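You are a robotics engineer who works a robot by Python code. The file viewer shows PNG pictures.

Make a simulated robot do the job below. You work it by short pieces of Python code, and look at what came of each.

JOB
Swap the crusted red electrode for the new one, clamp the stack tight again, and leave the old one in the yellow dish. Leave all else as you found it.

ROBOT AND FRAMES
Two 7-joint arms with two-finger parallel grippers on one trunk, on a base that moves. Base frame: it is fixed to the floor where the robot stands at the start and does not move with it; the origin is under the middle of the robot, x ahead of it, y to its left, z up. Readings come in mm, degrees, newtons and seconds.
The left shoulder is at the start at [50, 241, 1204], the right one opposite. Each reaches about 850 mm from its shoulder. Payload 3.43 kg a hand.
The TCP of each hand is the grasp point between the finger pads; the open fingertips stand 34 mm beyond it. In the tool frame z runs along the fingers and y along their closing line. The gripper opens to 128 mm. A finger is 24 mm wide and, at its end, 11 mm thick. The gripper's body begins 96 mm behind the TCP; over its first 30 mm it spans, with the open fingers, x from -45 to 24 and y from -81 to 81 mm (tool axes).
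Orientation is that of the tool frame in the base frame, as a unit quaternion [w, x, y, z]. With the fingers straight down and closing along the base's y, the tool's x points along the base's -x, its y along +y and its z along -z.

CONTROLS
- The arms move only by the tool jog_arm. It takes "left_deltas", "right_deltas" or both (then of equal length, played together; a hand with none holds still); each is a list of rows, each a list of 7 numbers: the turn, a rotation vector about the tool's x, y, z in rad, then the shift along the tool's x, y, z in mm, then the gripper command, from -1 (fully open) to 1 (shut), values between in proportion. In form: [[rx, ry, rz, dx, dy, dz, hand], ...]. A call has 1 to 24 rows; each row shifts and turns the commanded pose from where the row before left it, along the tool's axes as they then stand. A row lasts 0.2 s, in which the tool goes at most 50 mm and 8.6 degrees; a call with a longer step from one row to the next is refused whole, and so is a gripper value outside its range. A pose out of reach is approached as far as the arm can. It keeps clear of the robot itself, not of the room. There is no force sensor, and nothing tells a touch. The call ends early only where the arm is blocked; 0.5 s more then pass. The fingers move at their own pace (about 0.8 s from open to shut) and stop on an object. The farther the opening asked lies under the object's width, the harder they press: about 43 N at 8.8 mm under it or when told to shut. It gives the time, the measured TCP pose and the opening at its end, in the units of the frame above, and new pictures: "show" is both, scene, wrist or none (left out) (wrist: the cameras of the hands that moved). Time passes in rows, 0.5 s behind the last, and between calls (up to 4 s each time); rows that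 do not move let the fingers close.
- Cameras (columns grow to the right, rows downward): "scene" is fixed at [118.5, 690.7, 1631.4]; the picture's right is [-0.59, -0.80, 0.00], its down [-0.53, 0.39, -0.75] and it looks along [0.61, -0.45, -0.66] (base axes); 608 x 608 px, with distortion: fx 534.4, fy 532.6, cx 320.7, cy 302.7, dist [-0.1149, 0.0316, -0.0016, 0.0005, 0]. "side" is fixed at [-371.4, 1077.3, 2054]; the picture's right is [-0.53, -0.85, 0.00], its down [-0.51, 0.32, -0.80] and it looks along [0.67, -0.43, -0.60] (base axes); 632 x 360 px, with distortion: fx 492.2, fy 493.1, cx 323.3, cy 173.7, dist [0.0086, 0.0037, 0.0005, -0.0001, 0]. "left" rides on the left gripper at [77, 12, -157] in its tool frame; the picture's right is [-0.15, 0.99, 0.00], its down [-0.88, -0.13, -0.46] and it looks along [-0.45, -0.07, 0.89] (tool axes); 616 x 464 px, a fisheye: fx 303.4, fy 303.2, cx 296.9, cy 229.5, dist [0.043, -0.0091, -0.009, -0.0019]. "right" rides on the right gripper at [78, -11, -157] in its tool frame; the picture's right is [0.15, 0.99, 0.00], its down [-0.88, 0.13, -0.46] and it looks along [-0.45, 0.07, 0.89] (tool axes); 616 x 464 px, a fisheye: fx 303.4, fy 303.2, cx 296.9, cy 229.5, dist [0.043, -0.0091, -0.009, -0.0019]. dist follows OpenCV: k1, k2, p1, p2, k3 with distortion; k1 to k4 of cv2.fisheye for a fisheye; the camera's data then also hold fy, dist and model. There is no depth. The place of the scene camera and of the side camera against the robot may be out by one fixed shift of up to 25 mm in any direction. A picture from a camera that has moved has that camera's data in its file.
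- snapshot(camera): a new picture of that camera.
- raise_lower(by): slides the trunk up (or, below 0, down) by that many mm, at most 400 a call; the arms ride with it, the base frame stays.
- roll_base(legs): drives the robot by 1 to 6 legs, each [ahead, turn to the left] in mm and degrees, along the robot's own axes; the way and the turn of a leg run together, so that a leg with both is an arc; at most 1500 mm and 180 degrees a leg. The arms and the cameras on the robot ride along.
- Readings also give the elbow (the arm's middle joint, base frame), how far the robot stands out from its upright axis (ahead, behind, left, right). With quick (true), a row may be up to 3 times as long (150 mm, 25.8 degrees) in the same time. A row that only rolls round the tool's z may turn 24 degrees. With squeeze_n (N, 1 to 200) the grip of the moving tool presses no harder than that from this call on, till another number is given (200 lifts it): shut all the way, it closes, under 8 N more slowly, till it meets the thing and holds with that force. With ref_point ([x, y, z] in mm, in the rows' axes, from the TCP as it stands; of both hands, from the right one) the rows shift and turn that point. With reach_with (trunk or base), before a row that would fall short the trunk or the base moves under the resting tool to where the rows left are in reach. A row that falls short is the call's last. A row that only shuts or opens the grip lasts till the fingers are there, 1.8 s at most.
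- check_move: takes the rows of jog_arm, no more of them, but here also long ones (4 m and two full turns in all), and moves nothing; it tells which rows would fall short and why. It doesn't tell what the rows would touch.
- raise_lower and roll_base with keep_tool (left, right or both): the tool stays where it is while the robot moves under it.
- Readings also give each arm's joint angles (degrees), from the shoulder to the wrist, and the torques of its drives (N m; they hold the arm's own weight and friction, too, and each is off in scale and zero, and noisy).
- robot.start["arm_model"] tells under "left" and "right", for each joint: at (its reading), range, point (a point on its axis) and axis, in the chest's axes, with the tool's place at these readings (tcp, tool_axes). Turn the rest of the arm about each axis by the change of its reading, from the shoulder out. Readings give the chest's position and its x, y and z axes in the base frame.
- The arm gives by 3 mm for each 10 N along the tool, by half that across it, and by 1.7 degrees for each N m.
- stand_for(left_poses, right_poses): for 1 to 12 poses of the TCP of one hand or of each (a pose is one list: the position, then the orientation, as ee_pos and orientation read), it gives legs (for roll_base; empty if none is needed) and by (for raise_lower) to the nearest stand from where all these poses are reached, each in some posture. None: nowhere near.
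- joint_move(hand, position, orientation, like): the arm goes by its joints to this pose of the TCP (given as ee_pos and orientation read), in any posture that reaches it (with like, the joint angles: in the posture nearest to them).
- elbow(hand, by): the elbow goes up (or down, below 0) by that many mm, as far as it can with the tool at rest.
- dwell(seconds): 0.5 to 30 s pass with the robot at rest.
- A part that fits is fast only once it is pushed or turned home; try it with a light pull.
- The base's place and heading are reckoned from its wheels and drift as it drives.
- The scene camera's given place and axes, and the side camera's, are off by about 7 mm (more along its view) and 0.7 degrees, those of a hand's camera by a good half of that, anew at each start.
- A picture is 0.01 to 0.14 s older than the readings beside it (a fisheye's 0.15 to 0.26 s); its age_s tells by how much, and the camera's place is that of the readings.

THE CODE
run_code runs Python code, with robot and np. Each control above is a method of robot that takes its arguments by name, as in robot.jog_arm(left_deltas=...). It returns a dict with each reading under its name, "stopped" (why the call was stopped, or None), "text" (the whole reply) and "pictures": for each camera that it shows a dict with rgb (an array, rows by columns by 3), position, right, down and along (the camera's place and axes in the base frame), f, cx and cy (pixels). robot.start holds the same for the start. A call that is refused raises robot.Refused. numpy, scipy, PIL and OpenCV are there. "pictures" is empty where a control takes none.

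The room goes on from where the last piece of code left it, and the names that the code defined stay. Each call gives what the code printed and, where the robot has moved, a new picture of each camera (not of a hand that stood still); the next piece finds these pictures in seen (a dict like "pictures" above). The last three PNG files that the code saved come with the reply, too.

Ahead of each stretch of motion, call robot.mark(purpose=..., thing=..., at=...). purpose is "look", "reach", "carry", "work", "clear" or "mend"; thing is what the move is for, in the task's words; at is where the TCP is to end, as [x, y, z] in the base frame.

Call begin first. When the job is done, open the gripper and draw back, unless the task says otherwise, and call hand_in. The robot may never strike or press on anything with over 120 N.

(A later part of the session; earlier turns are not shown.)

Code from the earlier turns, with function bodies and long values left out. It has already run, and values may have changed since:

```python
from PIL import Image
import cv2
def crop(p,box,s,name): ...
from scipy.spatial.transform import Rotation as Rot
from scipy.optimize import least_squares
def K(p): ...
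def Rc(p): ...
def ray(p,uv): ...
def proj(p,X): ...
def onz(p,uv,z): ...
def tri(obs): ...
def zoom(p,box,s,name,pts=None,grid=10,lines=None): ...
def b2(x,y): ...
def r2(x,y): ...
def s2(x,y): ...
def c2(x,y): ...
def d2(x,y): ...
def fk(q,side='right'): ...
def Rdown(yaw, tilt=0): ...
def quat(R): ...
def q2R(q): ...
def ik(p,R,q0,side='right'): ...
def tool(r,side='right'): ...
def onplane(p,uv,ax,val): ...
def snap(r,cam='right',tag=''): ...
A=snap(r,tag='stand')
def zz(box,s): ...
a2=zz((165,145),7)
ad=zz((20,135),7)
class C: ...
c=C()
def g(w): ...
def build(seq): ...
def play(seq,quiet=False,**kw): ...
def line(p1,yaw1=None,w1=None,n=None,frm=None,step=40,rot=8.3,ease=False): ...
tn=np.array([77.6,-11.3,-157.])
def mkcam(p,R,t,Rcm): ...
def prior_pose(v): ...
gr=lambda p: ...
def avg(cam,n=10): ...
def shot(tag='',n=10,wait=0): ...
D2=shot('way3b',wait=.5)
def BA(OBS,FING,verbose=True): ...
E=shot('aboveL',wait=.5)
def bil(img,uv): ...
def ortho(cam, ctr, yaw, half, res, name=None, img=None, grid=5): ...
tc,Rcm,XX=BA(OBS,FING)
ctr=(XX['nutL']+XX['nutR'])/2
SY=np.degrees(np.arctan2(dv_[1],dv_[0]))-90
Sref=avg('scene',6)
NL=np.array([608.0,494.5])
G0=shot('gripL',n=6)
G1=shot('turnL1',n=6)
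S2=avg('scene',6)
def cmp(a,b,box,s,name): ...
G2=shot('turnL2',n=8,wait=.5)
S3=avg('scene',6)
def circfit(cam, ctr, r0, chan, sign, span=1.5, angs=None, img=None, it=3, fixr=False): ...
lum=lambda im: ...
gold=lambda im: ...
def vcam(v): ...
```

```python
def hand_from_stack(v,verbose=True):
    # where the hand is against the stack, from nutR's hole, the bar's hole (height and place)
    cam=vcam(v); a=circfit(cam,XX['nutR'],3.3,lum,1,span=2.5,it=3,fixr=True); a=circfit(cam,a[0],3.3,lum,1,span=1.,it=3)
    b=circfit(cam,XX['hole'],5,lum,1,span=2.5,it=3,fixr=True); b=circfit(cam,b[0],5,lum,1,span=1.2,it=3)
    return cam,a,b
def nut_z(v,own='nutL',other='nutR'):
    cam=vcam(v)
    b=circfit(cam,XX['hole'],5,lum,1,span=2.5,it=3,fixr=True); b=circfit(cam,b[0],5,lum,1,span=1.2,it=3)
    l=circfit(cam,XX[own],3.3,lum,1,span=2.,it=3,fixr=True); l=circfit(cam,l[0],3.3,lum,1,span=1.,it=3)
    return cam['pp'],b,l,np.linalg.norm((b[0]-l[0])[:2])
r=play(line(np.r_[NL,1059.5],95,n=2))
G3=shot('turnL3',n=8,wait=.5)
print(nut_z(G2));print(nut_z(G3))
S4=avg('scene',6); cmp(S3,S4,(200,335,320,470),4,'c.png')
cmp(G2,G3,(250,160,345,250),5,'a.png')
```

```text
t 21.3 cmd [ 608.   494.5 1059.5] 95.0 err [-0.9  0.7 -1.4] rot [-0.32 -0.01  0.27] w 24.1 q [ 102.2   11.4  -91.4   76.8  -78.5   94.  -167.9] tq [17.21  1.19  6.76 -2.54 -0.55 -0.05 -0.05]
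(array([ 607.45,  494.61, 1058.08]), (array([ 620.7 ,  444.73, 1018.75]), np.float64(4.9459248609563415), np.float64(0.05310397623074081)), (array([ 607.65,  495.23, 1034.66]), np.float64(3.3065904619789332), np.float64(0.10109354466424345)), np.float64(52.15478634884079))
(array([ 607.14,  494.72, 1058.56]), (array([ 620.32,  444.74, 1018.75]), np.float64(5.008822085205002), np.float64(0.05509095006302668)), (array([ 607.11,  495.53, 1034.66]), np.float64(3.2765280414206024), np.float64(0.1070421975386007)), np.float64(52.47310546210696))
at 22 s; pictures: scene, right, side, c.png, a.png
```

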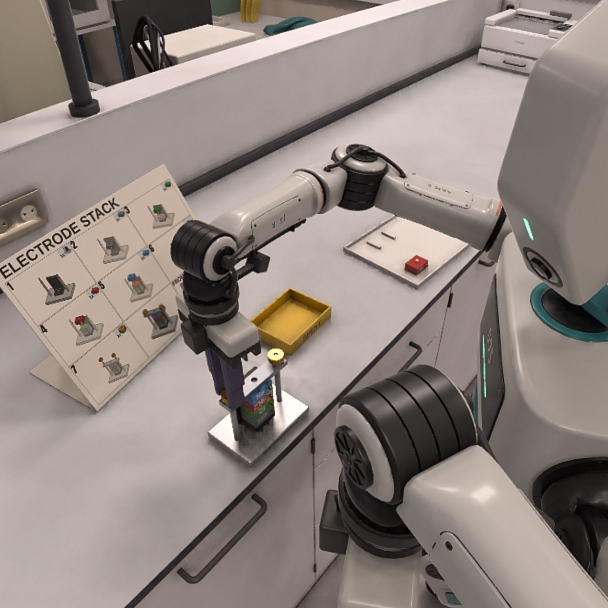

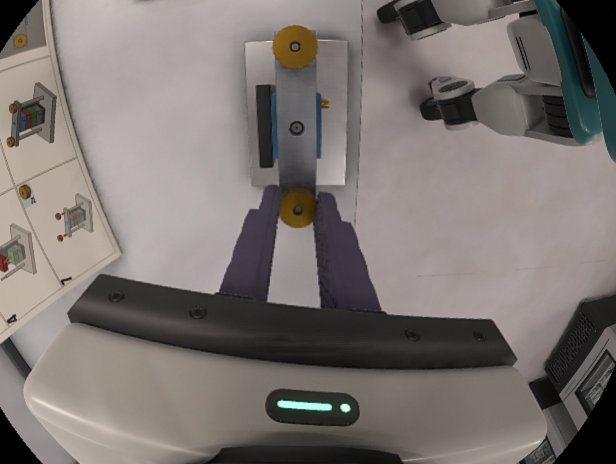

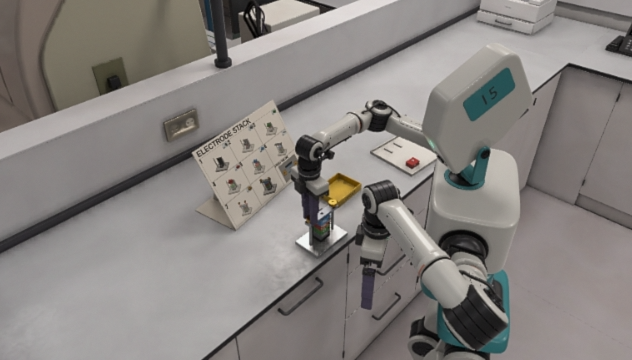

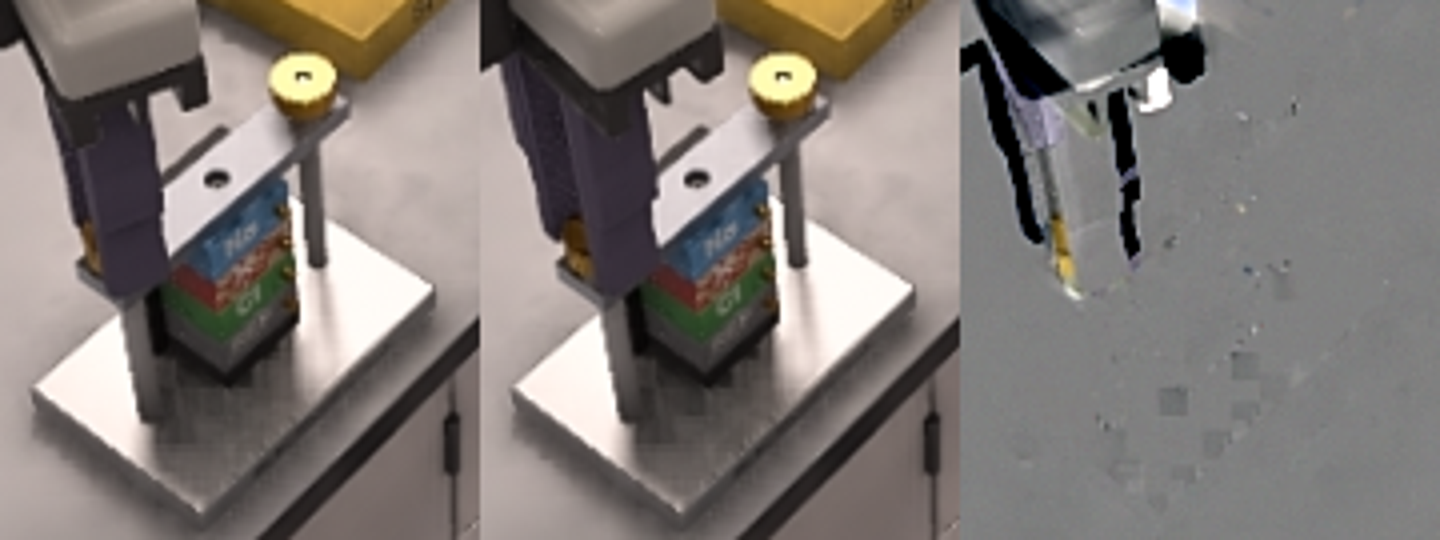

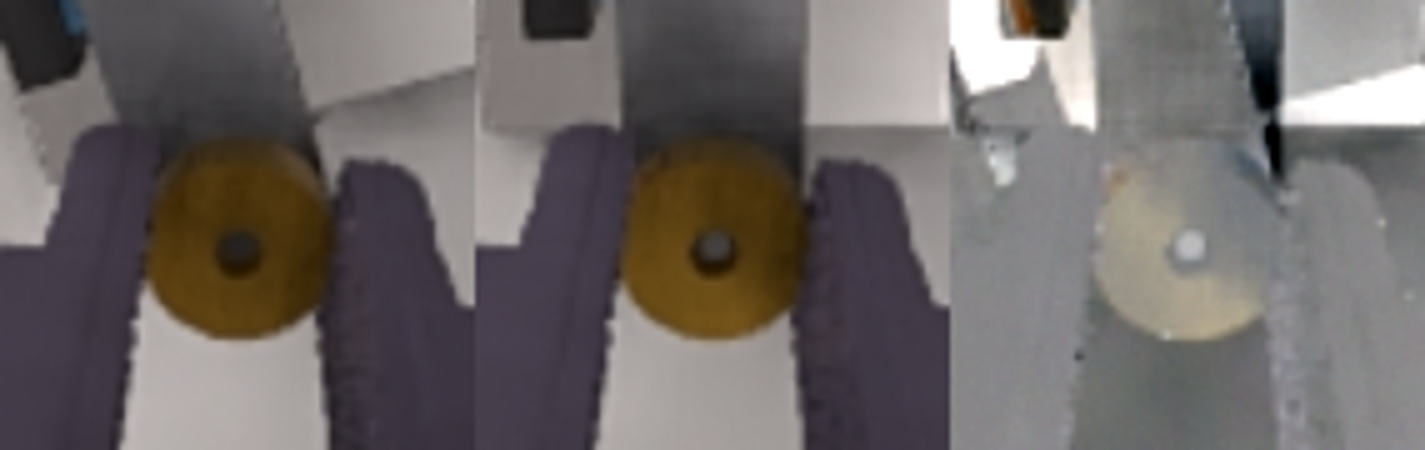

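```python
def regrip_unscrew(N,z,lift=(1.5,3.3),y0=-250,y1=95):
    P_=np.r_[N,z]
    seq=[(P_,c.yaw,0),(P_,c.yaw,40)]
    seq+=line(None,y0,frm=seq[-1],rot=23.7)
    seq+=[(P_,y0,0)]
    play(seq)
    return unscrew(N,z,lift,y1)
def unscrew(N,z,lift=(1.5,3.3),y1=95):
    seq=[(np.r_[N,z+lift[0]],c.yaw+8,0)]
    seq+=line(None,y1-8,frm=seq[-1],rot=23.7)
    seq+=[(np.r_[N,z+lift[1]],y1,0)]
    return play(seq)
robot.mark(purpose="work",thing="left thumb nut",at=[608,494.5,1060])
r=regrip_unscrew(NL,1057.2)
G4=shot('turnL4',n=8,wait=.5)
print(nut_z(G4),c.r['right_joint torques'])
cmp(G3,G4,(250,160,345,250),5,'a.png')
```

```text
t 26.4 cmd [ 608.   494.5 1057.2] -250 err [-0.3  0.9  1.9] rot [-0.12  0.23 -0.21] w 24.7 q [ 125.2    3.7 -126.1   76.6  -45.5   72.3  165.5] tq [15.6   2.67  3.47 -3.74 -0.16  0.29 -0.09]
t 30.0 cmd [ 608.   494.5 1060.5] 95 err [-1.9  0.4 -1.8] rot [-0.01  0.16  0.27] w 24.7 q [ 102.2   11.7  -90.7   76.9  -78.6   94.3 -168. ] tq [18.83  2.17  7.03 -2.54 -0.43  0.64 -0.11]
(array([ 607.75,  494.76, 1058.38]), (array([ 620.9 ,  444.02, 1018.75]), np.float64(4.885283584882947), np.float64(0.08250561894665072)), (array([ 607.62,  494.96, 1034.66]), np.float64(3.1900255570554505), np.float64(0.07461828452980059)), np.float64(52.6404626702271)) [19.09, 1.89, 7.07, -2.4, -0.41, 0.7, -0.06]
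at 30 s; pictures: scene, side, a.png
```

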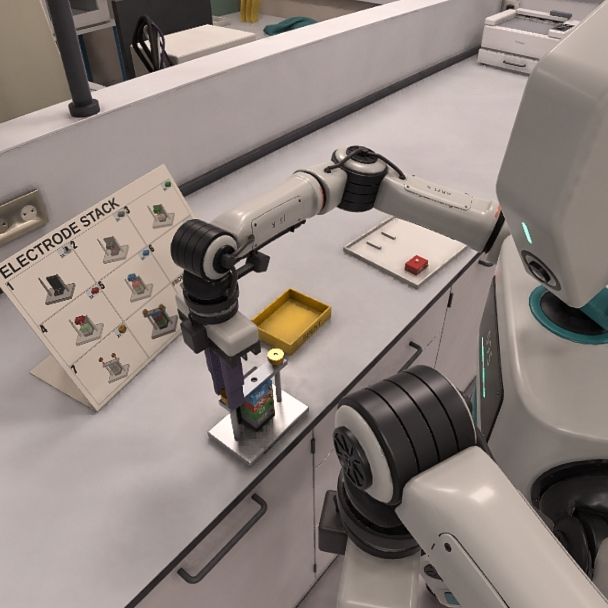

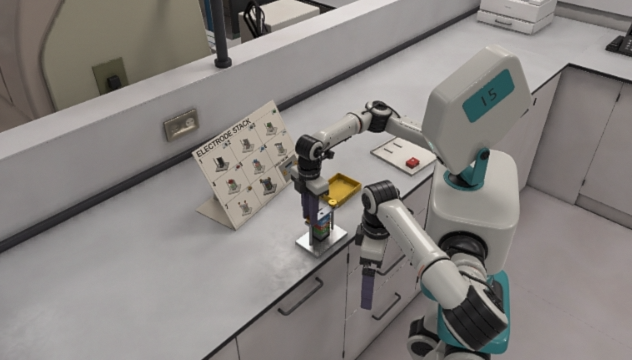

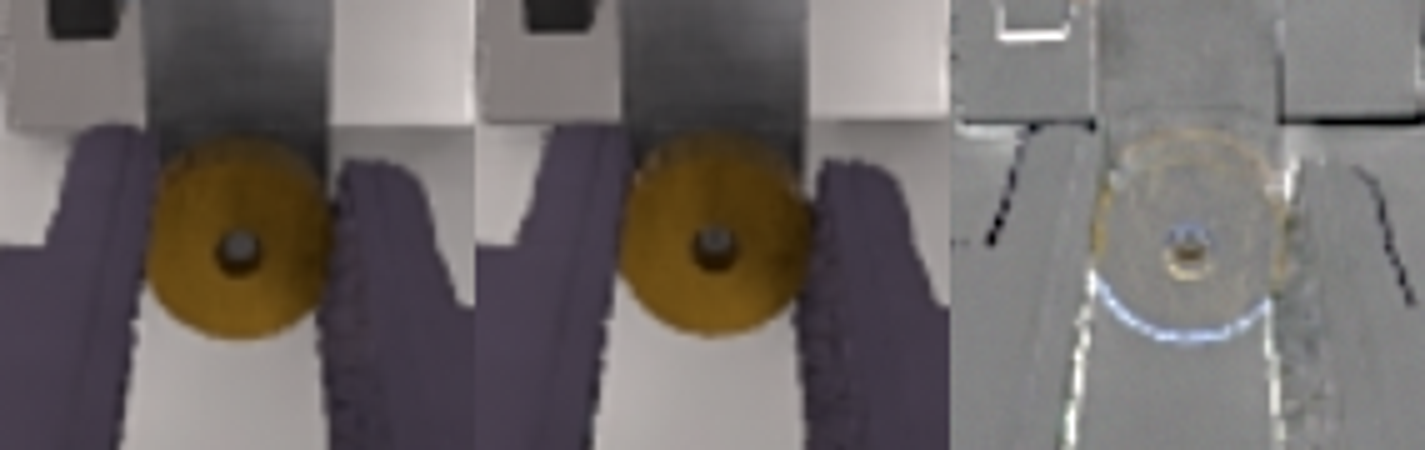

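```python
def ecc(a,b,ctr,h,mask=None):
    x,y=int(round(ctr[0])),int(round(ctr[1]))
    fa=cv2.GaussianBlur(a.get('f32',a['rgb']).astype(np.float32).mean(2),(0,0),.8); fb=cv2.GaussianBlur(b.get('f32',b['rgb']).astype(np.float32).mean(2),(0,0),.8)
    W=np.array([[1,0,x-h],[0,1,y-h]],np.float32)
    cc,W=cv2.findTransformECC(fa[y-h:y+h+1,x-h:x+h+1].copy(),fb,W,cv2.MOTION_TRANSLATION,(3,100,1e-5),None,1)
    return W[:,2]-[x-h,y-h],cc
for n,ctr_,h in [('nutR',(295,46),10),('hole',(297,128),10),('wall near',(264,165),7),('wall far',(262,87),7),('plate',(345,184),6),('plate2',(248,41),6),('plate3',(346,42),6),('nutL',(297,210),8)]:
    print(n,ecc(G3,G4,ctr_,h))
ims=[]
for v in (E,G0,G1,G2,G3,G4):
    cx,cy=(298,204) if v is E else (297,210)
    a=v['f32'][cy-9:cy+10,cx-9:cx+10]; a=np.clip(a/np.percentile(a[...,0],80)*200,0,255).astype(np.uint8)
    ims.append(np.array(Image.fromarray(a).resize((304,304),Image.BICUBIC)))
Image.fromarray(np.vstack([np.hstack(ims[:3]),np.hstack(ims[3:])])).save('a.png')
S5=avg('scene',6); cmp(S4,S5,(210,375,260,425),9,'c.png')
```

```text
nutR (array([ 0.96, -1.2 ]), 0.983452840922049)
hole (array([ 0.39, -1.33]), 0.9894217895438945)
wall near (array([ 0.25, -1.4 ]), 0.9989639346610388)
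wall far (array([ 0.45, -1.43]), 0.9969580689946385)
plate (array([-0.06, -1.9 ]), 0.9964960661271873)
plate2 (array([ 0.42, -1.98]), 0.9956186186990845)
plate3 (array([ 0.34, -2.36]), 0.9352652606251202)
nutL (array([ 0.28, -1.03]), 0.9774645248066959)
at 30 s; pictures: a.png, c.png
```

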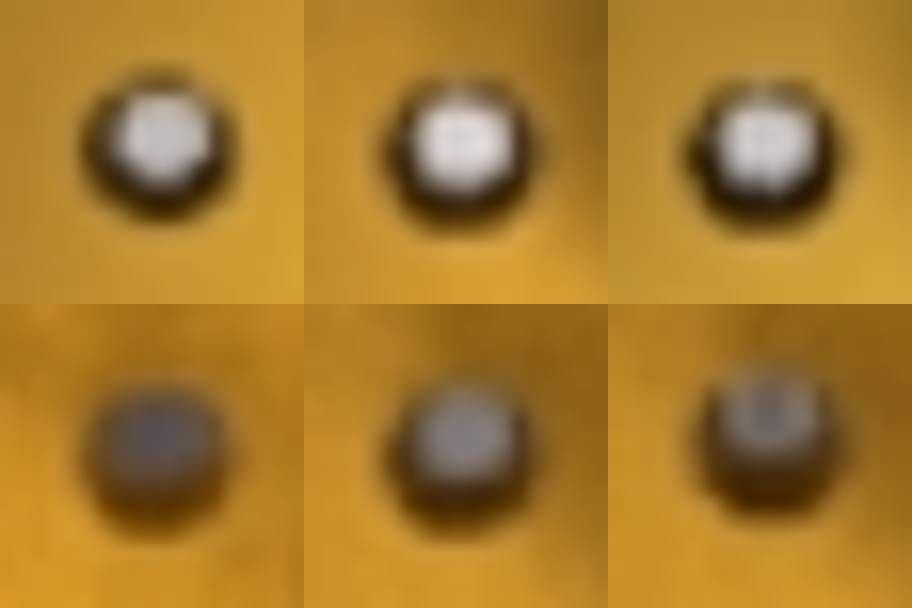

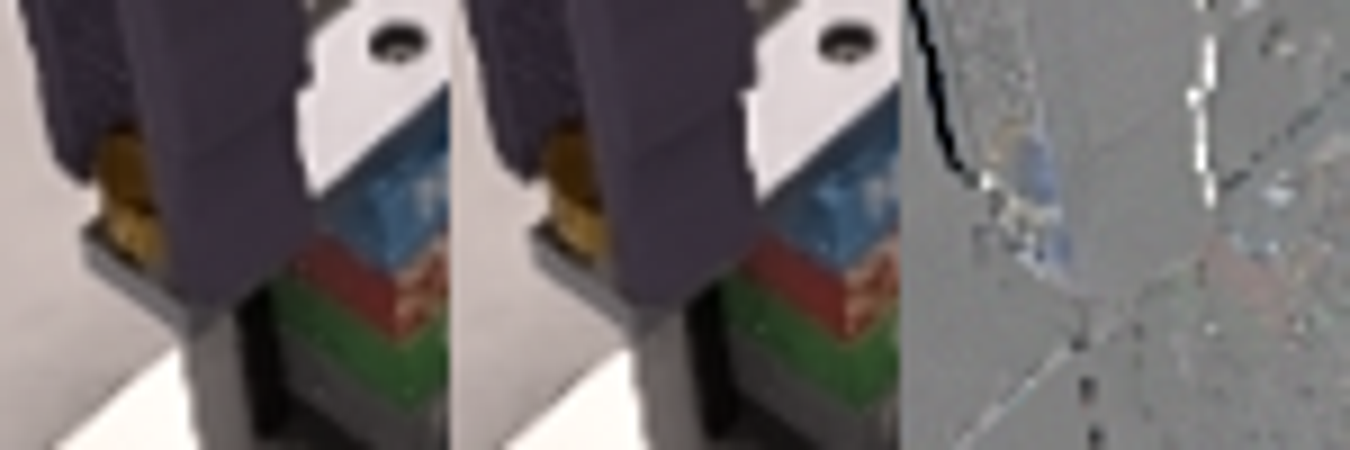

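```python
def tipview(vs,name='a.png',c0=(297,210)):
    ims=[]
    for v in vs:
        cx,cy=c0; a=v['f32'][cy-10:cy+11,cx-10:cx+11]; a=np.clip(a/np.percentile(a[...,0],80)*200,0,255).astype(np.uint8)
        ims.append(np.array(Image.fromarray(a).resize((294,294),Image.BICUBIC)))
    Image.fromarray(np.hstack(ims)).save(name)
robot.mark(purpose="work",thing="left thumb nut",at=[608,494.5,1061])
r=regrip_unscrew(NL,1058.0,lift=(1.2,3.0))
G5=shot('turnL5',n=8,wait=.5)
print(vcam(G5)['pp'],c.r['right_joint torques'])
for n,ctr_,h in [('nutR',(295,46),10),('wall near',(264,165),7),('plate',(345,184),6),('nutL',(297,210),8)]: print(n,ecc(G3,G5,ctr_,h))
tipview([G3,G4,G5])
```

```text
t 35.3 cmd [ 608.   494.5 1058. ] -250 err [-1.8 -0.1  1. ] rot [ 0.    0.   -0.21] w 23.9 q [ 125.3    3.9 -125.8   76.9  -46.    72.4  165.9] tq [14.72  2.58  3.69 -4.14 -0.09 -0.01 -0.06]
t 38.9 cmd [ 608.   494.5 1061. ] 95 err [ 0.8 -0.2 -0.1] rot [-0.01  0.16 -0.06] w 23.9 q [ 102.6   11.6  -90.6   76.7  -78.3   94.7 -167.8] tq [17.83  1.3   7.19 -1.72 -0.36  0.19 -0.05]
[ 608.37  494.52 1061.26] [18.97, 1.18, 7.1, -1.77, -0.21, -0.01, 0.03]
nutR (array([-0.4 , -0.14]), 0.9861299570390502)
wall near (array([ 0.12, -1.25]), 0.9990057277070417)
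plate (array([-0.08, -2.17]), 0.9917341310620795)
nutL (array([ 0.14, -0.93]), 0.8852771719078573)
at 39 s; pictures: scene, side, a.png
```

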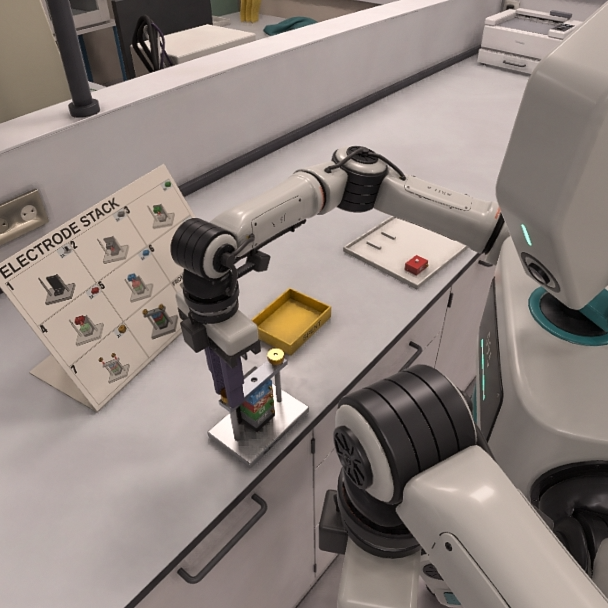

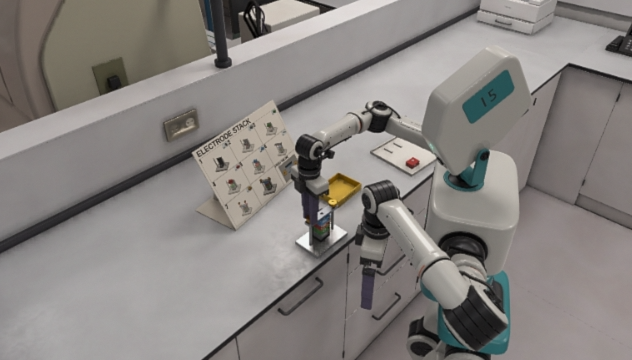

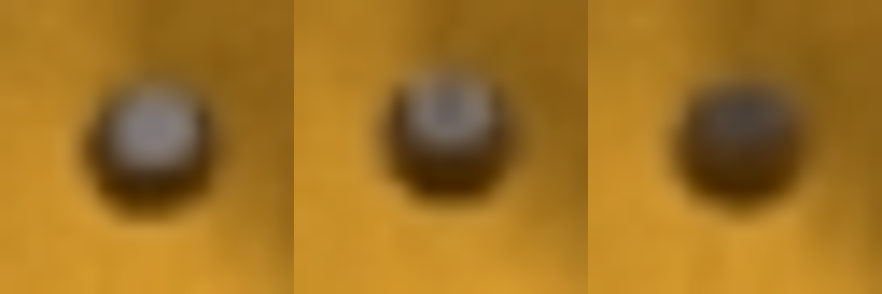

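```python
r=play([(np.r_[NL,1064],95,0)])
G6=shot('turnL6',n=8,wait=.5)
print(vcam(G6)['pp'],c.r['right_joint torques'])
for n,ctr_,h in [('nutR',(295,46),10),('wall near',(264,165),7),('plate',(345,183),6),('nutL',(297,210),8),('wheel',(440,105),20)]: print(n,ecc(G5,G6,ctr_,h))
tipview([G4,G5,G6])
S6=avg('scene',6); cmp(S5,S6,(210,375,260,425),9,'c.png')
```

```text
t 39.7 cmd [ 608.   494.5 1064. ] 95 err [ 0.8 -0.2 -3.1] rot [-0.01  0.16 -0.06] w 23.9 q [ 102.6   11.6  -90.6   76.7  -78.2   94.7 -167.7] tq [21.11  1.72  8.77 -2.05 -0.16  0.05  0.04]
[ 608.6   494.66 1061.25] [20.99, 0.84, 9.16, -2.17, -0.33, -0.07, 0.02]
nutR (array([-0.36, -0.07]), 0.978507480848995)
wall near (array([-0.04,  0.11]), 0.9994494360931946)
plate (array([-0.12, -0.09]), 0.997863176358964)
nutL (array([0.06, 0.03]), 0.9985383229353767)
wheel (array([-0.33, -0.21]), 0.9986581443690866)
at 40 s; pictures: scene, side, a.png, c.png
```

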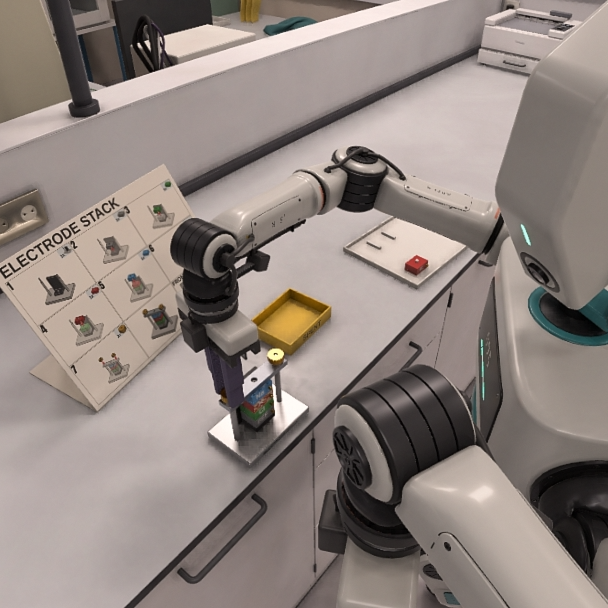

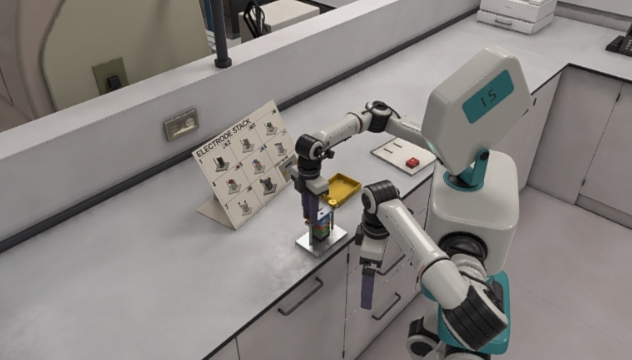

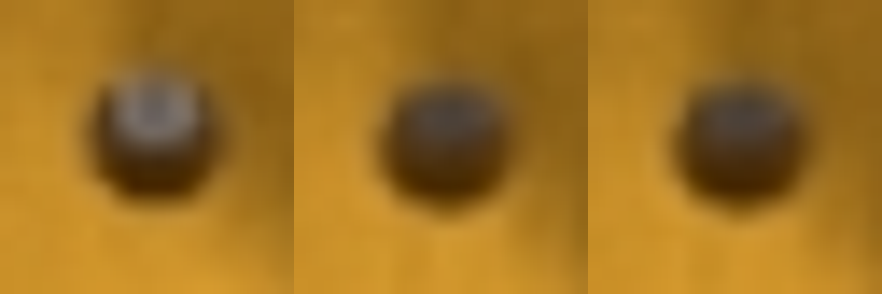

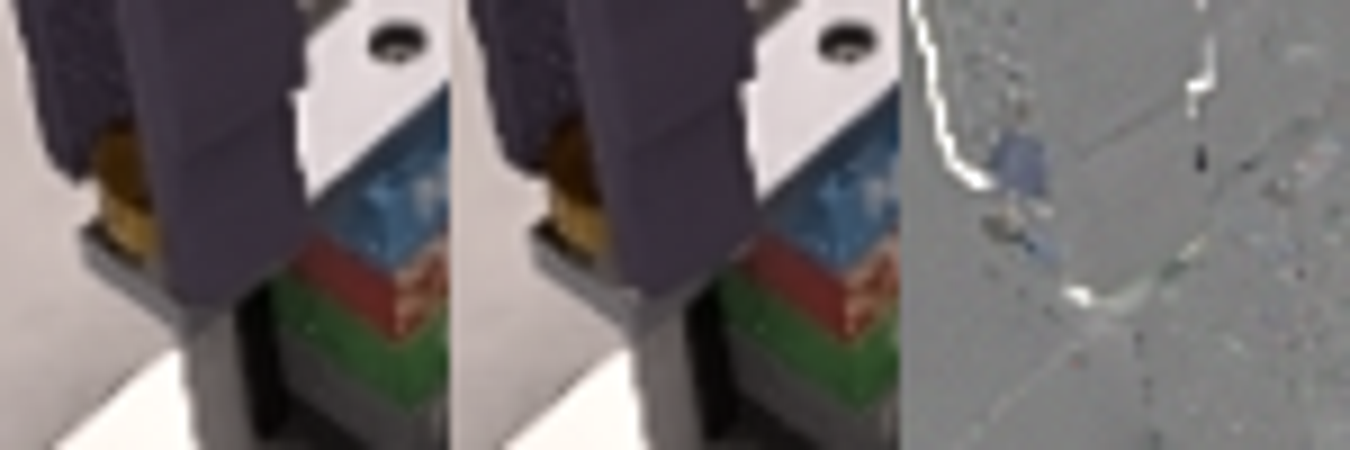

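```python
robot.mark(purpose="work",thing="left thumb nut",at=[608,494.5,1062])
r=regrip_unscrew(NL,1059.0,lift=(1.2,3.3))
G7=shot('turnL7',n=8,wait=.5)
print(vcam(G7)['pp'],c.r['right_joint torques'])
for n,ctr_,h in [('nutR',(295,46),10),('wall near',(264,165),7),('plate',(345,183),6),('nutL',(297,210),8),('wheel',(440,105),20)]: print(n,ecc(G5,G7,ctr_,h))
tipview([G4,G5,G7])
S7=avg('scene',6); cmp(S6,S7,(210,375,260,425),9,'c.png')
```

```text
t 45.1 cmd [ 608.   494.5 1059. ] -250 err [-0.6  0.   1.3] rot [ 0.    0.   -0.21] w 25.0 q [ 124.4    4.4 -124.4   76.7  -47.5   73.2  166.7] tq [15.01  2.72  3.9  -3.65  0.05 -0.09 -0.02]
t 48.7 cmd [ 608.   494.5 1062.3] 95 err [-0.2  0.9 -2.7] rot [ 0.    0.   -0.06] w 25.0 q [ 101.6   11.7  -89.7   77.   -79.5   95.  -167.3] tq [18.19  1.74  7.45 -1.12  0.05  0.78 -0.1 ]
[ 607.88  495.38 1060.85] [18.7, 1.93, 7.22, -1.41, 0.22, 0.88, -0.13]
nutR (array([ 0.96, -0.85]), 0.9890972598516166)
wall near (array([ 0.5 , -1.11]), 0.9986580193580454)
plate (array([ 0.14, -0.57]), 0.9945460068099442)
nutL (array([ 0.16, -0.65]), 0.9837360149530058)
wheel (array([ 1.69, -0.02]), 0.991618924899757)
at 49 s; pictures: scene, side, a.png, c.png
```

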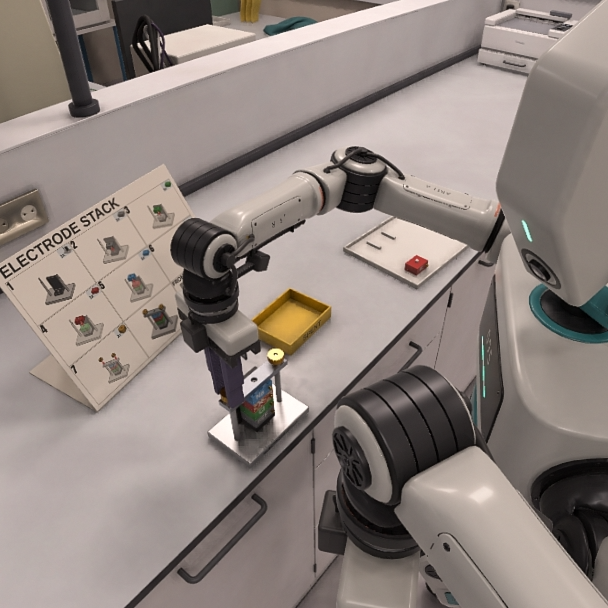

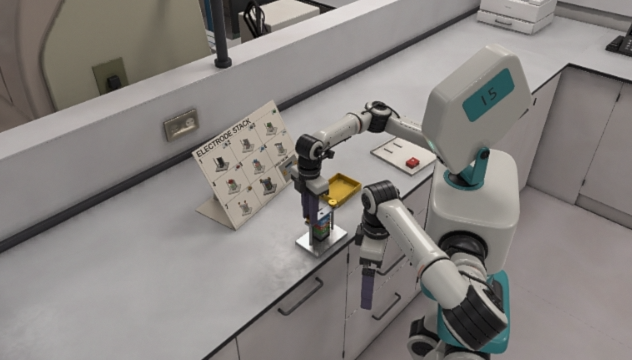

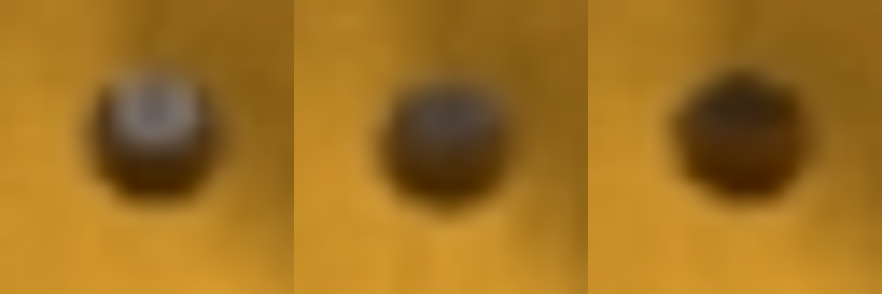

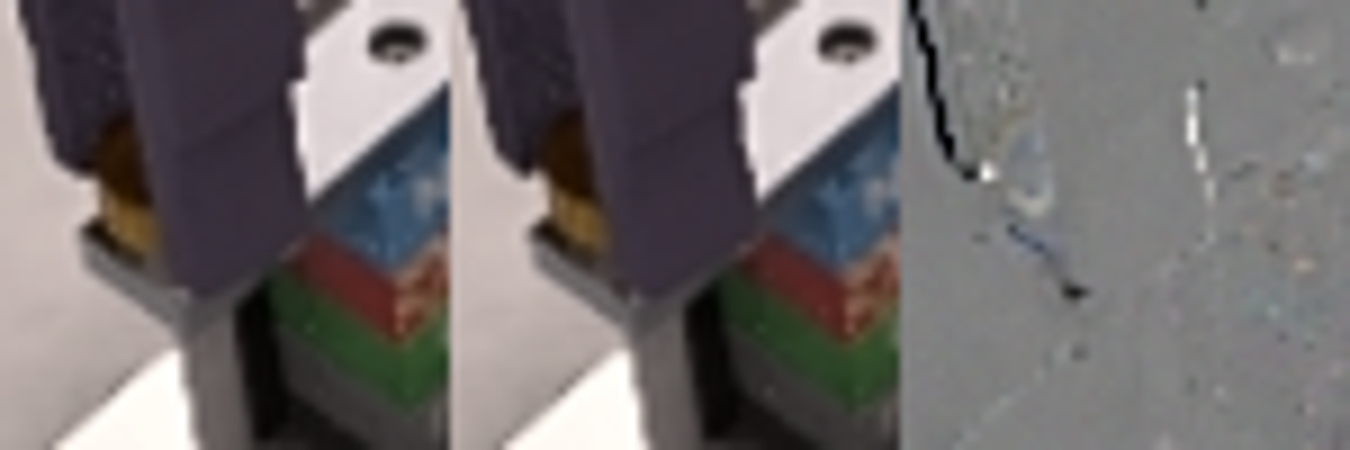

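```python
robot.mark(purpose="work",thing="left thumb nut",at=[608,494.5,1063])
r=regrip_unscrew(NL,1059.9,lift=(1.2,3.3))
G8=shot('turnL8',n=8,wait=.5)
print(vcam(G8)['pp'],c.r['right_joint torques'])
for n,ctr_,h in [('nutR',(295,46),10),('wall near',(264,165),7),('plate',(345,183),6),('nutL',(297,210),8),('wheel',(440,105),20)]: print(n,ecc(G5,G8,ctr_,h))
tipview([G5,G7,G8])
S8=avg('scene',6); cmp(S7,S8,(210,375,260,425),9,'c.png')
```

```text
t 54.3 cmd [ 608.   494.5 1059.9] -250 err [-0.4  0.5  0.2] rot [ 0.19 -0.13 -0.21] w 24.5 q [ 124.8    4.5 -124.6   77.1  -47.3   72.8  166.8] tq [14.52  2.02  4.25 -2.95  0.57  0.38 -0.04]
t 57.9 cmd [ 608.   494.5 1063.2] 95 err [-0.1 -0.1  1.3] rot [ 0.16  0.01 -0.22] w 24.5 q [ 101.9   11.6  -89.4   76.9  -79.3   95.4 -167.5] tq [15.93  0.38  5.91 -0.39  0.17 -0.01  0.02]
[ 608.56  494.89 1064.51] [16.44, 0.45, 5.91, -1.04, 0.17, 0.01, 0.0]
nutR (array([-0.87,  0.79]), 0.9748696549830318)
wall near (array([ 0.22, -1.28]), 0.9990806709972692)
plate (array([-0.82, -1.4 ]), 0.9862248259850789)
nutL (array([ 0.09, -0.6 ]), 0.9820952342826696)
wheel (array([ 1.12, -1.01]), 0.995313080406747)
at 58 s; pictures: scene, right, side, a.png, c.png
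```

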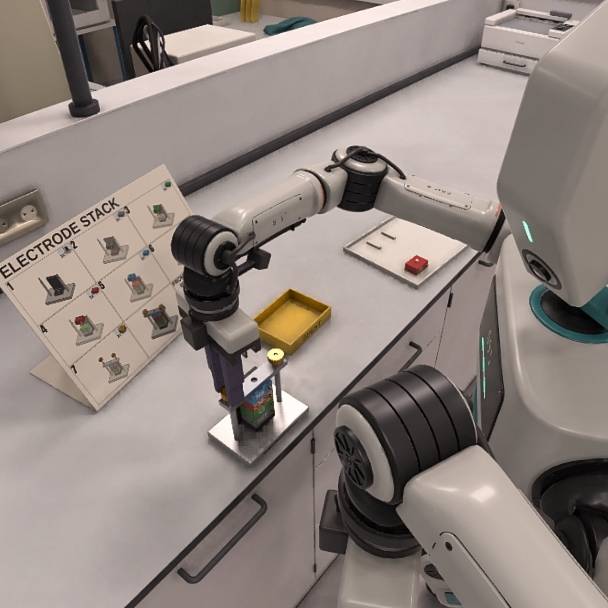

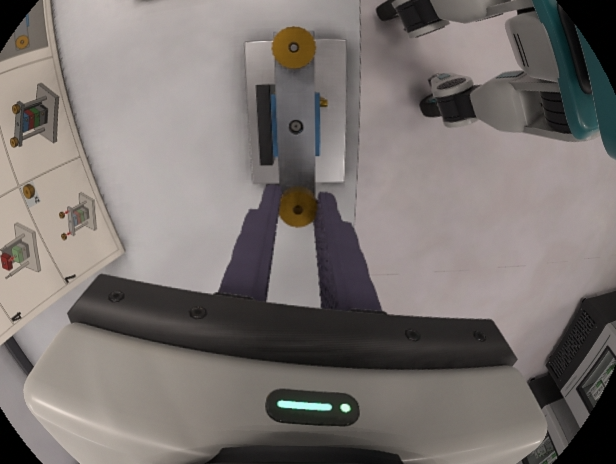

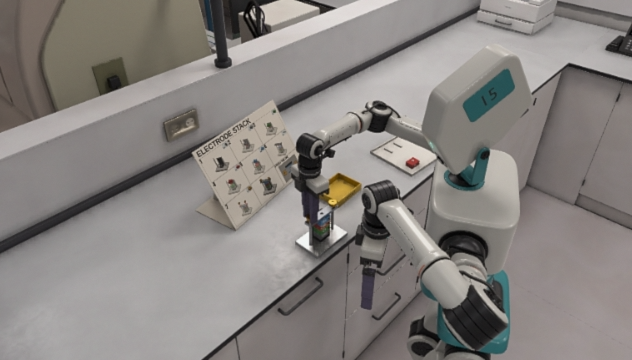

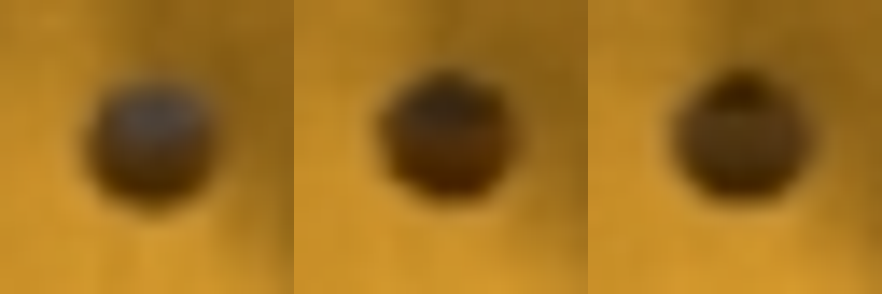

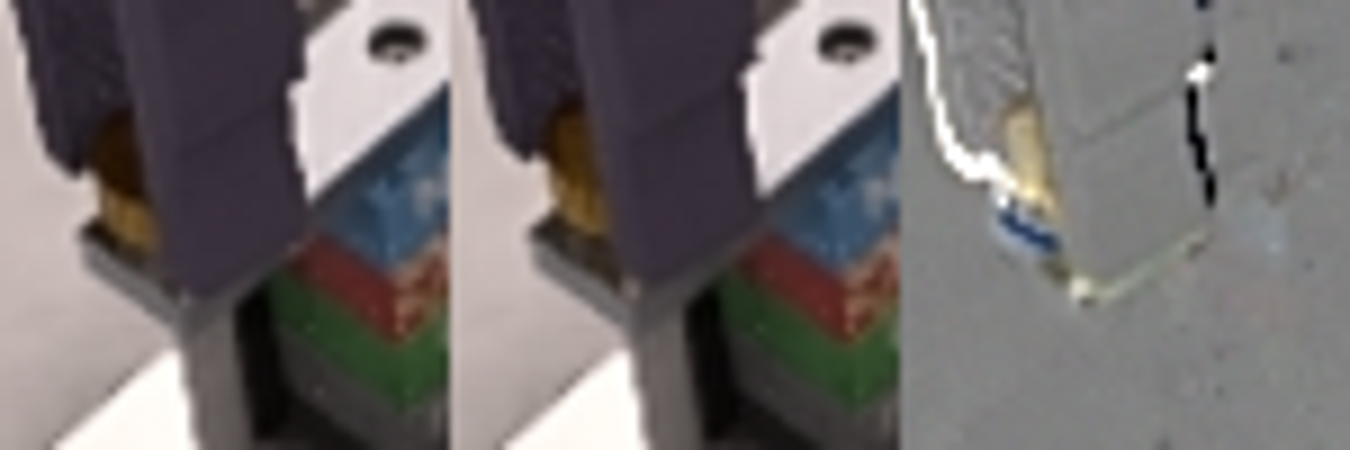

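```python
SO=[(XX['nutL'],b2(241,441)),(XX['nutR'],b2(566,169)),(XX['hole'],b2(414,348)),(XX['plFL'],b2(387,935)),(XX['plFR'],b2(795,540)),(XX['plBL'],b2(92,715))]
# dish rim corners from two hand views
zoom(D2,(455,5,580,130),7,'a.png')
def fitS(SO,S=S):
    def cam(x):
        M=Rot.from_rotvec(np.radians(x[3:])).as_matrix()@Rc(S); d=dict(S); d.update(position=S['position']+x[:3],right=M[0],down=M[1],along=M[2]); return d
    s=least_squares(lambda x:np.r_[np.concatenate([(proj(cam(x),X)[0]-uv)/.5 for X,uv in SO]),x[:3]/15,x[3:]/.6],np.zeros(6))
    print(s.x,s.fun[:-6]*.5); return cam(s.x)
SC=fitS(SO)
zoom(Sref,(335,195,495,295),7,'b.png')
print('plate bottom',onplane(SC,b2(387,962),0,XX['plFL'][0]), onplane(vcam(A),a2(228,48),0,XX['plFR'][0]))
```

```text
[-6.98  3.56 14.72 -1.02 -0.25 -0.53] [-0.04  0.12 -0.11  0.21  0.15  0.19 -0.08  0.57  0.25 -0.42 -0.14 -0.75]
plate bottom [555.47 504.3  909.28] [592.82 361.57 904.99]
at 58 s; pictures: a.png, b.png
```

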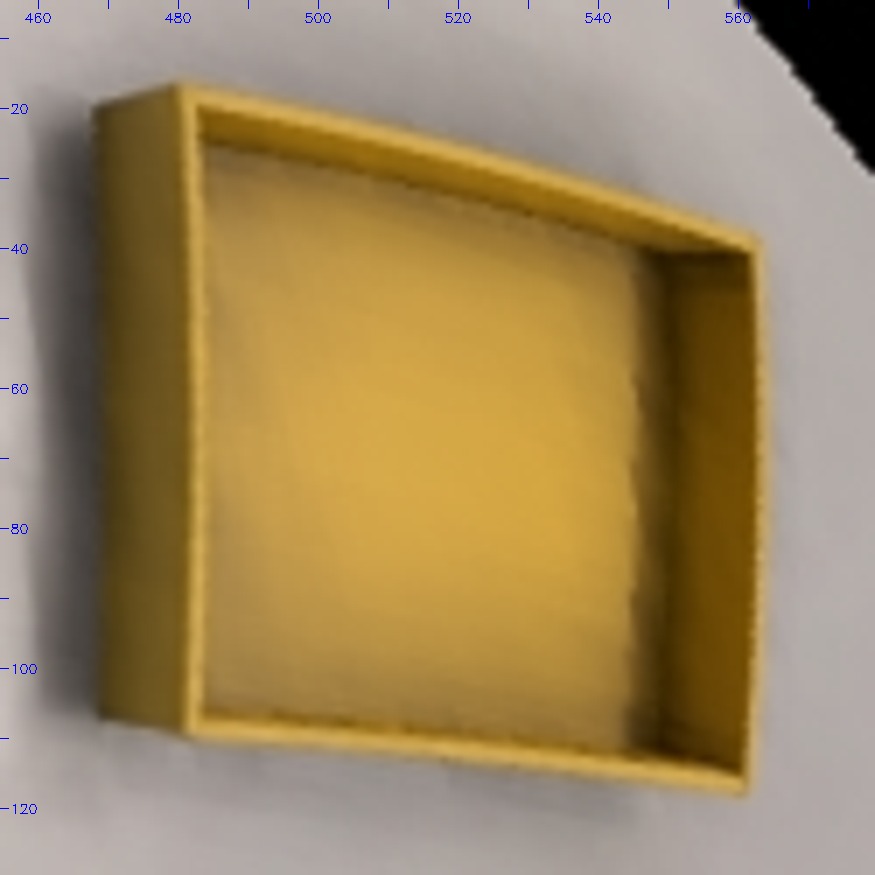

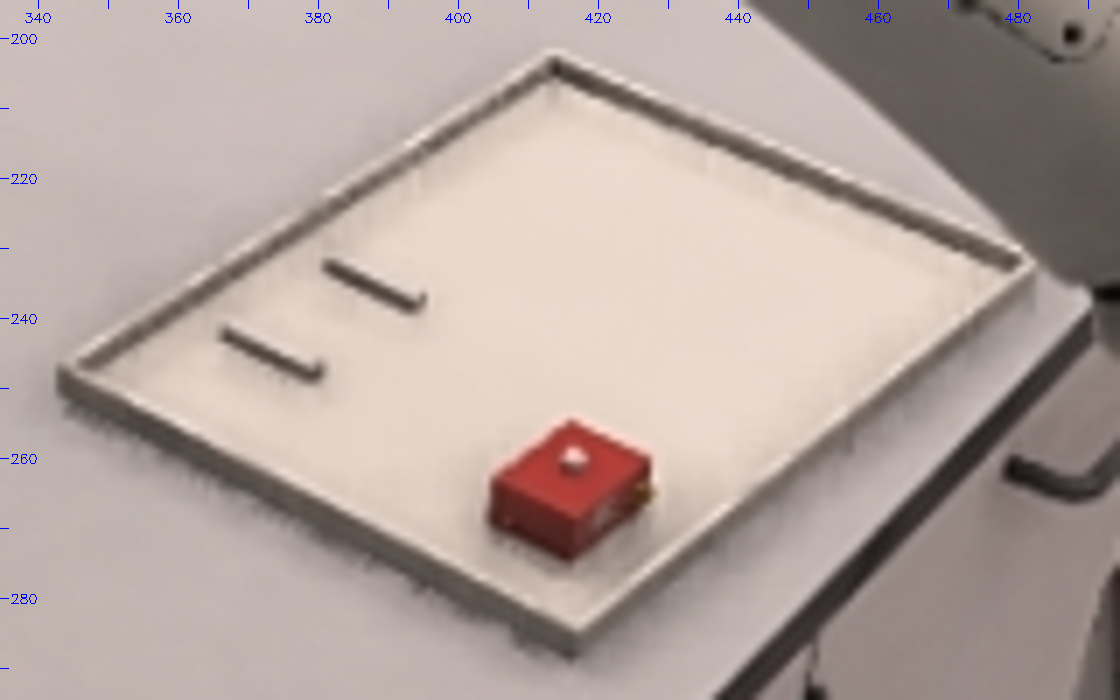

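```python
dd=zz((455,5),7); t7=zz((335,195),7)
cA,cD=A['cam'],vcam(D2); cA=dict(cA)
DI={}
for n,a,d_,s_ in [('FR',ad(140,118),dd(750,797),d2(866,283)),('FL',ad(610,410),dd(186,740),d2(500,632)),('BL',ad(515,800),dd(178,82),d2(115,435)),('BR',ad(86,522),dd(762,238),d2(492,118)),('FLb',ad(681,366),dd(98,718),d2(503,730))]:
    X,e=tri([(cA,a),(cD,d_)]); print(n,X,e); DI[n]=X; SO.append((X,s_))
SC=fitS(SO)
U=np.array([np.cos(np.radians(SY)),np.sin(np.radians(SY)),0]); V=np.array([-U[1],U[0],0])
uv_=lambda X:np.array([X@U,X@V,X[2]])
xy=lambda u,v,z:u*U+v*V+np.array([0,0,z])
for n,uv,z in [('tray',t7(57,368),918),('tray',t7(555,50),918),('tray',t7(1038,263),918),('tray',t7(577,632),918),
 ('red',t7(490,481),929),('red',t7(572,420),929),('red',t7(650,458),929),('red',t7(570,519),929),('redb',t7(570,563),910),
 ('rest',t7(222,338),910),('rest',t7(315,384),910),('rest',t7(324,270),910),('rest',t7(418,314),910)]:
    X=onz(SC,uv,z); print(n,X,uv_(X))
print('stack',uv_(ctr),'dish',uv_((DI['FR']+DI['BL'])/2))
```

```text
FR [765.23 180.47 933.46] [array([-0.,  0.]), array([-0., -0.])]
FL [722.53 309.39 933.81] [array([0.2, 0. ]), array([ 0.2, -0. ])]
BL [824.94 343.21 932.41] [array([ 0.4, -0. ]), array([ 0.5, -0.1])]
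BR [866.94 214.68 933.77] [array([ 0., -0.]), array([ 0., -0.])]
FLb [722.53 310.49 906.62] [array([0.3, 0. ]), array([ 0.4, -0. ])]
[-3.68  1.82 15.89 -0.8  -0.26 -0.42] [-0.11  0.23 -0.04  0.17  0.15  0.21 -0.21  0.65  0.27 -0.49 -0.3  -0.87 -0.03  0.31  0.48 -0.07 -0.05  0.41 -0.37  0.08  0.24 -0.72]
tray [934.72  12.73 918.  ] [ 907.58 -223.97  918.  ]
tray [ 989.18 -280.22  918.  ] [ 886.22 -521.18  918.  ]
tray [ 774.67 -313.01  918.  ] [ 670.39 -498.67  918.  ]
tray [722.15 -26.22 918.  ] [ 692.07 -207.92  918.  ]
red [786.86 -49.   929.  ] [ 748.92 -246.32  929.  ]
red [795.41 -94.97 929.  ] [ 745.57 -292.96  929.  ]
red [ 764.42 -100.23  929.  ] [ 714.26 -290.22  929.  ]
red [756.27 -55.21 929.  ] [ 717.75 -244.6   929.  ]
redb [756.07 -57.98 910.  ] [ 716.86 -247.22  910.  ]
rest [923.35 -52.65 910.  ] [ 880.05 -284.35  910.  ]
rest [882.44 -59.8  910.  ] [ 838.66 -280.93  910.  ]
rest [ 934.52 -110.72  910.  ] [ 876.18 -343.36  910.  ]
rest [ 893.09 -118.28  910.  ] [ 834.19 -340.2   910.  ]
stack [ 713.34  273.2  1034.64] dish [835.45  52.35 932.94]
at 58 s; pictures: none, as the robot has not moved
```

```python
def path(pts,yaw1=None,w=None,vmax=45,rot=8.2,yaw_from=0.,yaw_to=1.,rad=35,v0=8,v1=8,acc=14):
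    # rounded polyline from the commanded place, eased at both ends; yaw runs between the given shares of the rows
    P_=[c.p.copy()]+[np.array(p,float) for p in pts]; dense=[P_[0]]
    for i in range(1,len(P_)-1):
        a,b,d=P_[i-1],P_[i],P_[i+1]; r0=min(rad,np.linalg.norm(b-a)*(.45 if i>1 else .45)); r1=min(rad*2,np.linalg.norm(d-b)*.45)
        if i==len(P_)-2 and i>1: r0=min(rad*2,np.linalg.norm(b-a)*.45); r1=min(rad,np.linalg.norm(d-b)*.45)
        s,e=b+(a-b)/np.linalg.norm(a-b)*r0,b+(d-b)/np.linalg.norm(d-b)*r1
        dense+=[(1-t)**2*s+2*t*(1-t)*b+t*t*e for t in np.linspace(0,1,20)]
    dense.append(P_[-1]); dense=np.array(dense); L=np.r_[0,np.cumsum(np.linalg.norm(np.diff(dense,axis=0),axis=1))]
    ss=np.linspace(0,L[-1],2000); vel=np.minimum(vmax,np.minimum(np.sqrt(v0**2+2*acc*ss),np.sqrt(v1**2+2*acc*(L[-1]-ss))))
    tt=np.r_[0,np.cumsum(np.diff(ss)/vel[1:])]; yaw1=c.yaw if yaw1 is None else yaw1
    n=int(np.ceil(max(tt[-1],abs(yaw1-c.yaw)/rot/(yaw_to-yaw_from)))); seq=[]
    for k in range(1,n+1):
        s=np.interp(tt[-1]*k/n,tt,ss); p=np.array([np.interp(s,L,dense[:,j]) for j in range(3)])
        seq.append((p,c.yaw+(yaw1-c.yaw)*np.clip((k/n-yaw_from)/(yaw_to-yaw_from),0,1),c.w if w is None else w))
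    return seq
def chk(seq):
    for i in range(0,1):
        print(len(seq),robot.check_move(right_deltas=build(seq[:24]))['text'][:400])
PKL=xy(797,-255,0)[:2]; PKR=xy(793,-315,0)[:2]
seq=path([np.r_[NL,1100],np.r_[PKL+[-12,28],1030],np.r_[PKL,985]],yaw1=-65,yaw_from=.13)
for s in seq: print(s[0],round(s[1]))
chk(seq)
```

```text
[ 608.    494.5  1072.55] 95
[ 608.8   492.6  1088.34] 95
[ 617.39  472.2  1094.16] 95
[ 629.04  444.55 1092.93] 87
[ 641.31  415.43 1089.18] 79
[ 653.56  386.34 1085.2 ] 71
[ 665.82  357.25 1081.23] 63
[ 678.07  328.15 1077.25] 55
[ 690.33  299.06 1073.27] 47
[ 702.58  269.97 1069.29] 39
[ 714.84  240.88 1065.31] 31
[ 727.09  211.79 1061.33] 23
[ 739.35  182.7  1057.35] 15
[ 751.6   153.6  1053.37] 7
[ 763.86  124.51 1049.39] -1
[ 776.12   95.42 1045.41] -9
[ 788.37   66.33 1041.43] -17
[ 800.62   37.25 1037.33] -25
[ 812.75    8.49 1031.27] -33
[ 823.61  -17.21 1021.11] -41
[ 830.07  -32.41 1005.63] -49
[833.6  -40.63 992.42] -57
[835.58 -45.24 985.  ] -65
23 every row is in reach
at 58 s; pictures: scene, side
```

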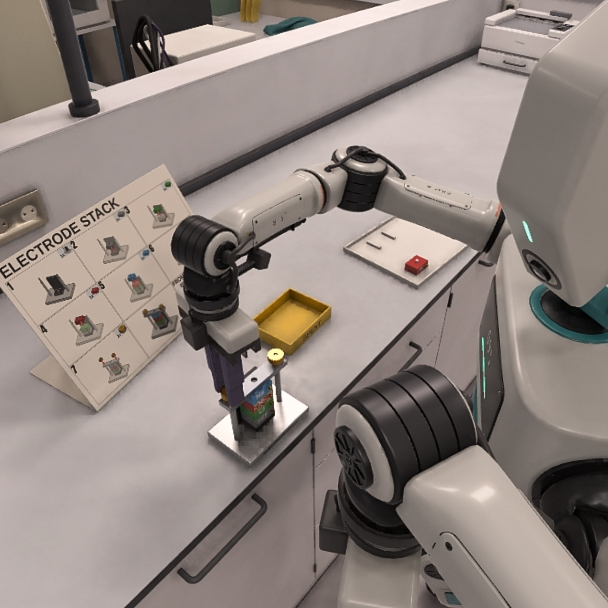

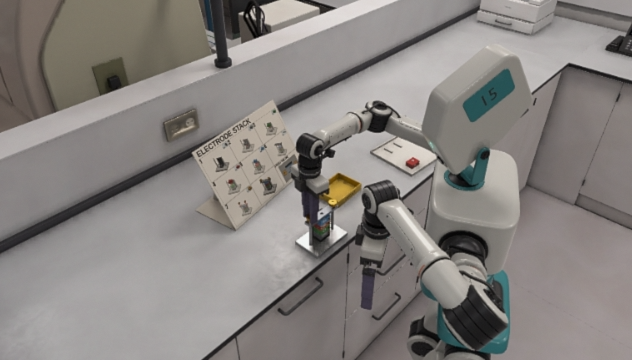

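```python
seq=path([np.r_[NL,1108],np.r_[PKL+[-12,28],1030],np.r_[PKL,980]],yaw1=-65,yaw_from=.13)
robot.mark(purpose="carry",thing="left thumb nut",at=[*PKL,949])
r=play(seq[:18]); T1=shot('tray1',wait=.5,n=8)
r=play(seq[18:]); T2=shot('tray2',wait=.5,n=8)
Image.fromarray(T1['rgb']).resize((1232,928),Image.BICUBIC).save('a.png'); Image.fromarray(T2['rgb']).resize((1232,928),Image.BICUBIC).save('b.png')
S9=avg('scene',6); zoom(S9,(195,330,325,475),7,'c.png')
```

```text
t 62.5 cmd [ 801.17   35.95 1037.94] -25.0 err [-1.77 -0.55 -2.14] rot [-0.31  0.19 -0.16] w 24.5 q [103.7  94.6 -90.  110.4 -86.3 103.5 -96.9] tq [ 5.94 -3.1   5.68  0.1   0.07  0.09 -0.01]
t 64.5 cmd [835.58 -45.24 980.  ] -65.0 err [-3.08 -1.16  1.6 ] rot [0.03 0.25 0.07] w 24.5 q [103.6 102.8 -98.  101.4 -91.7  96.  -74.5] tq [ 4.79 -3.17  6.53  0.66  0.1   0.08 -0.13]
at 65 s; pictures: scene, right, side, a.png, b.png, c.png
```

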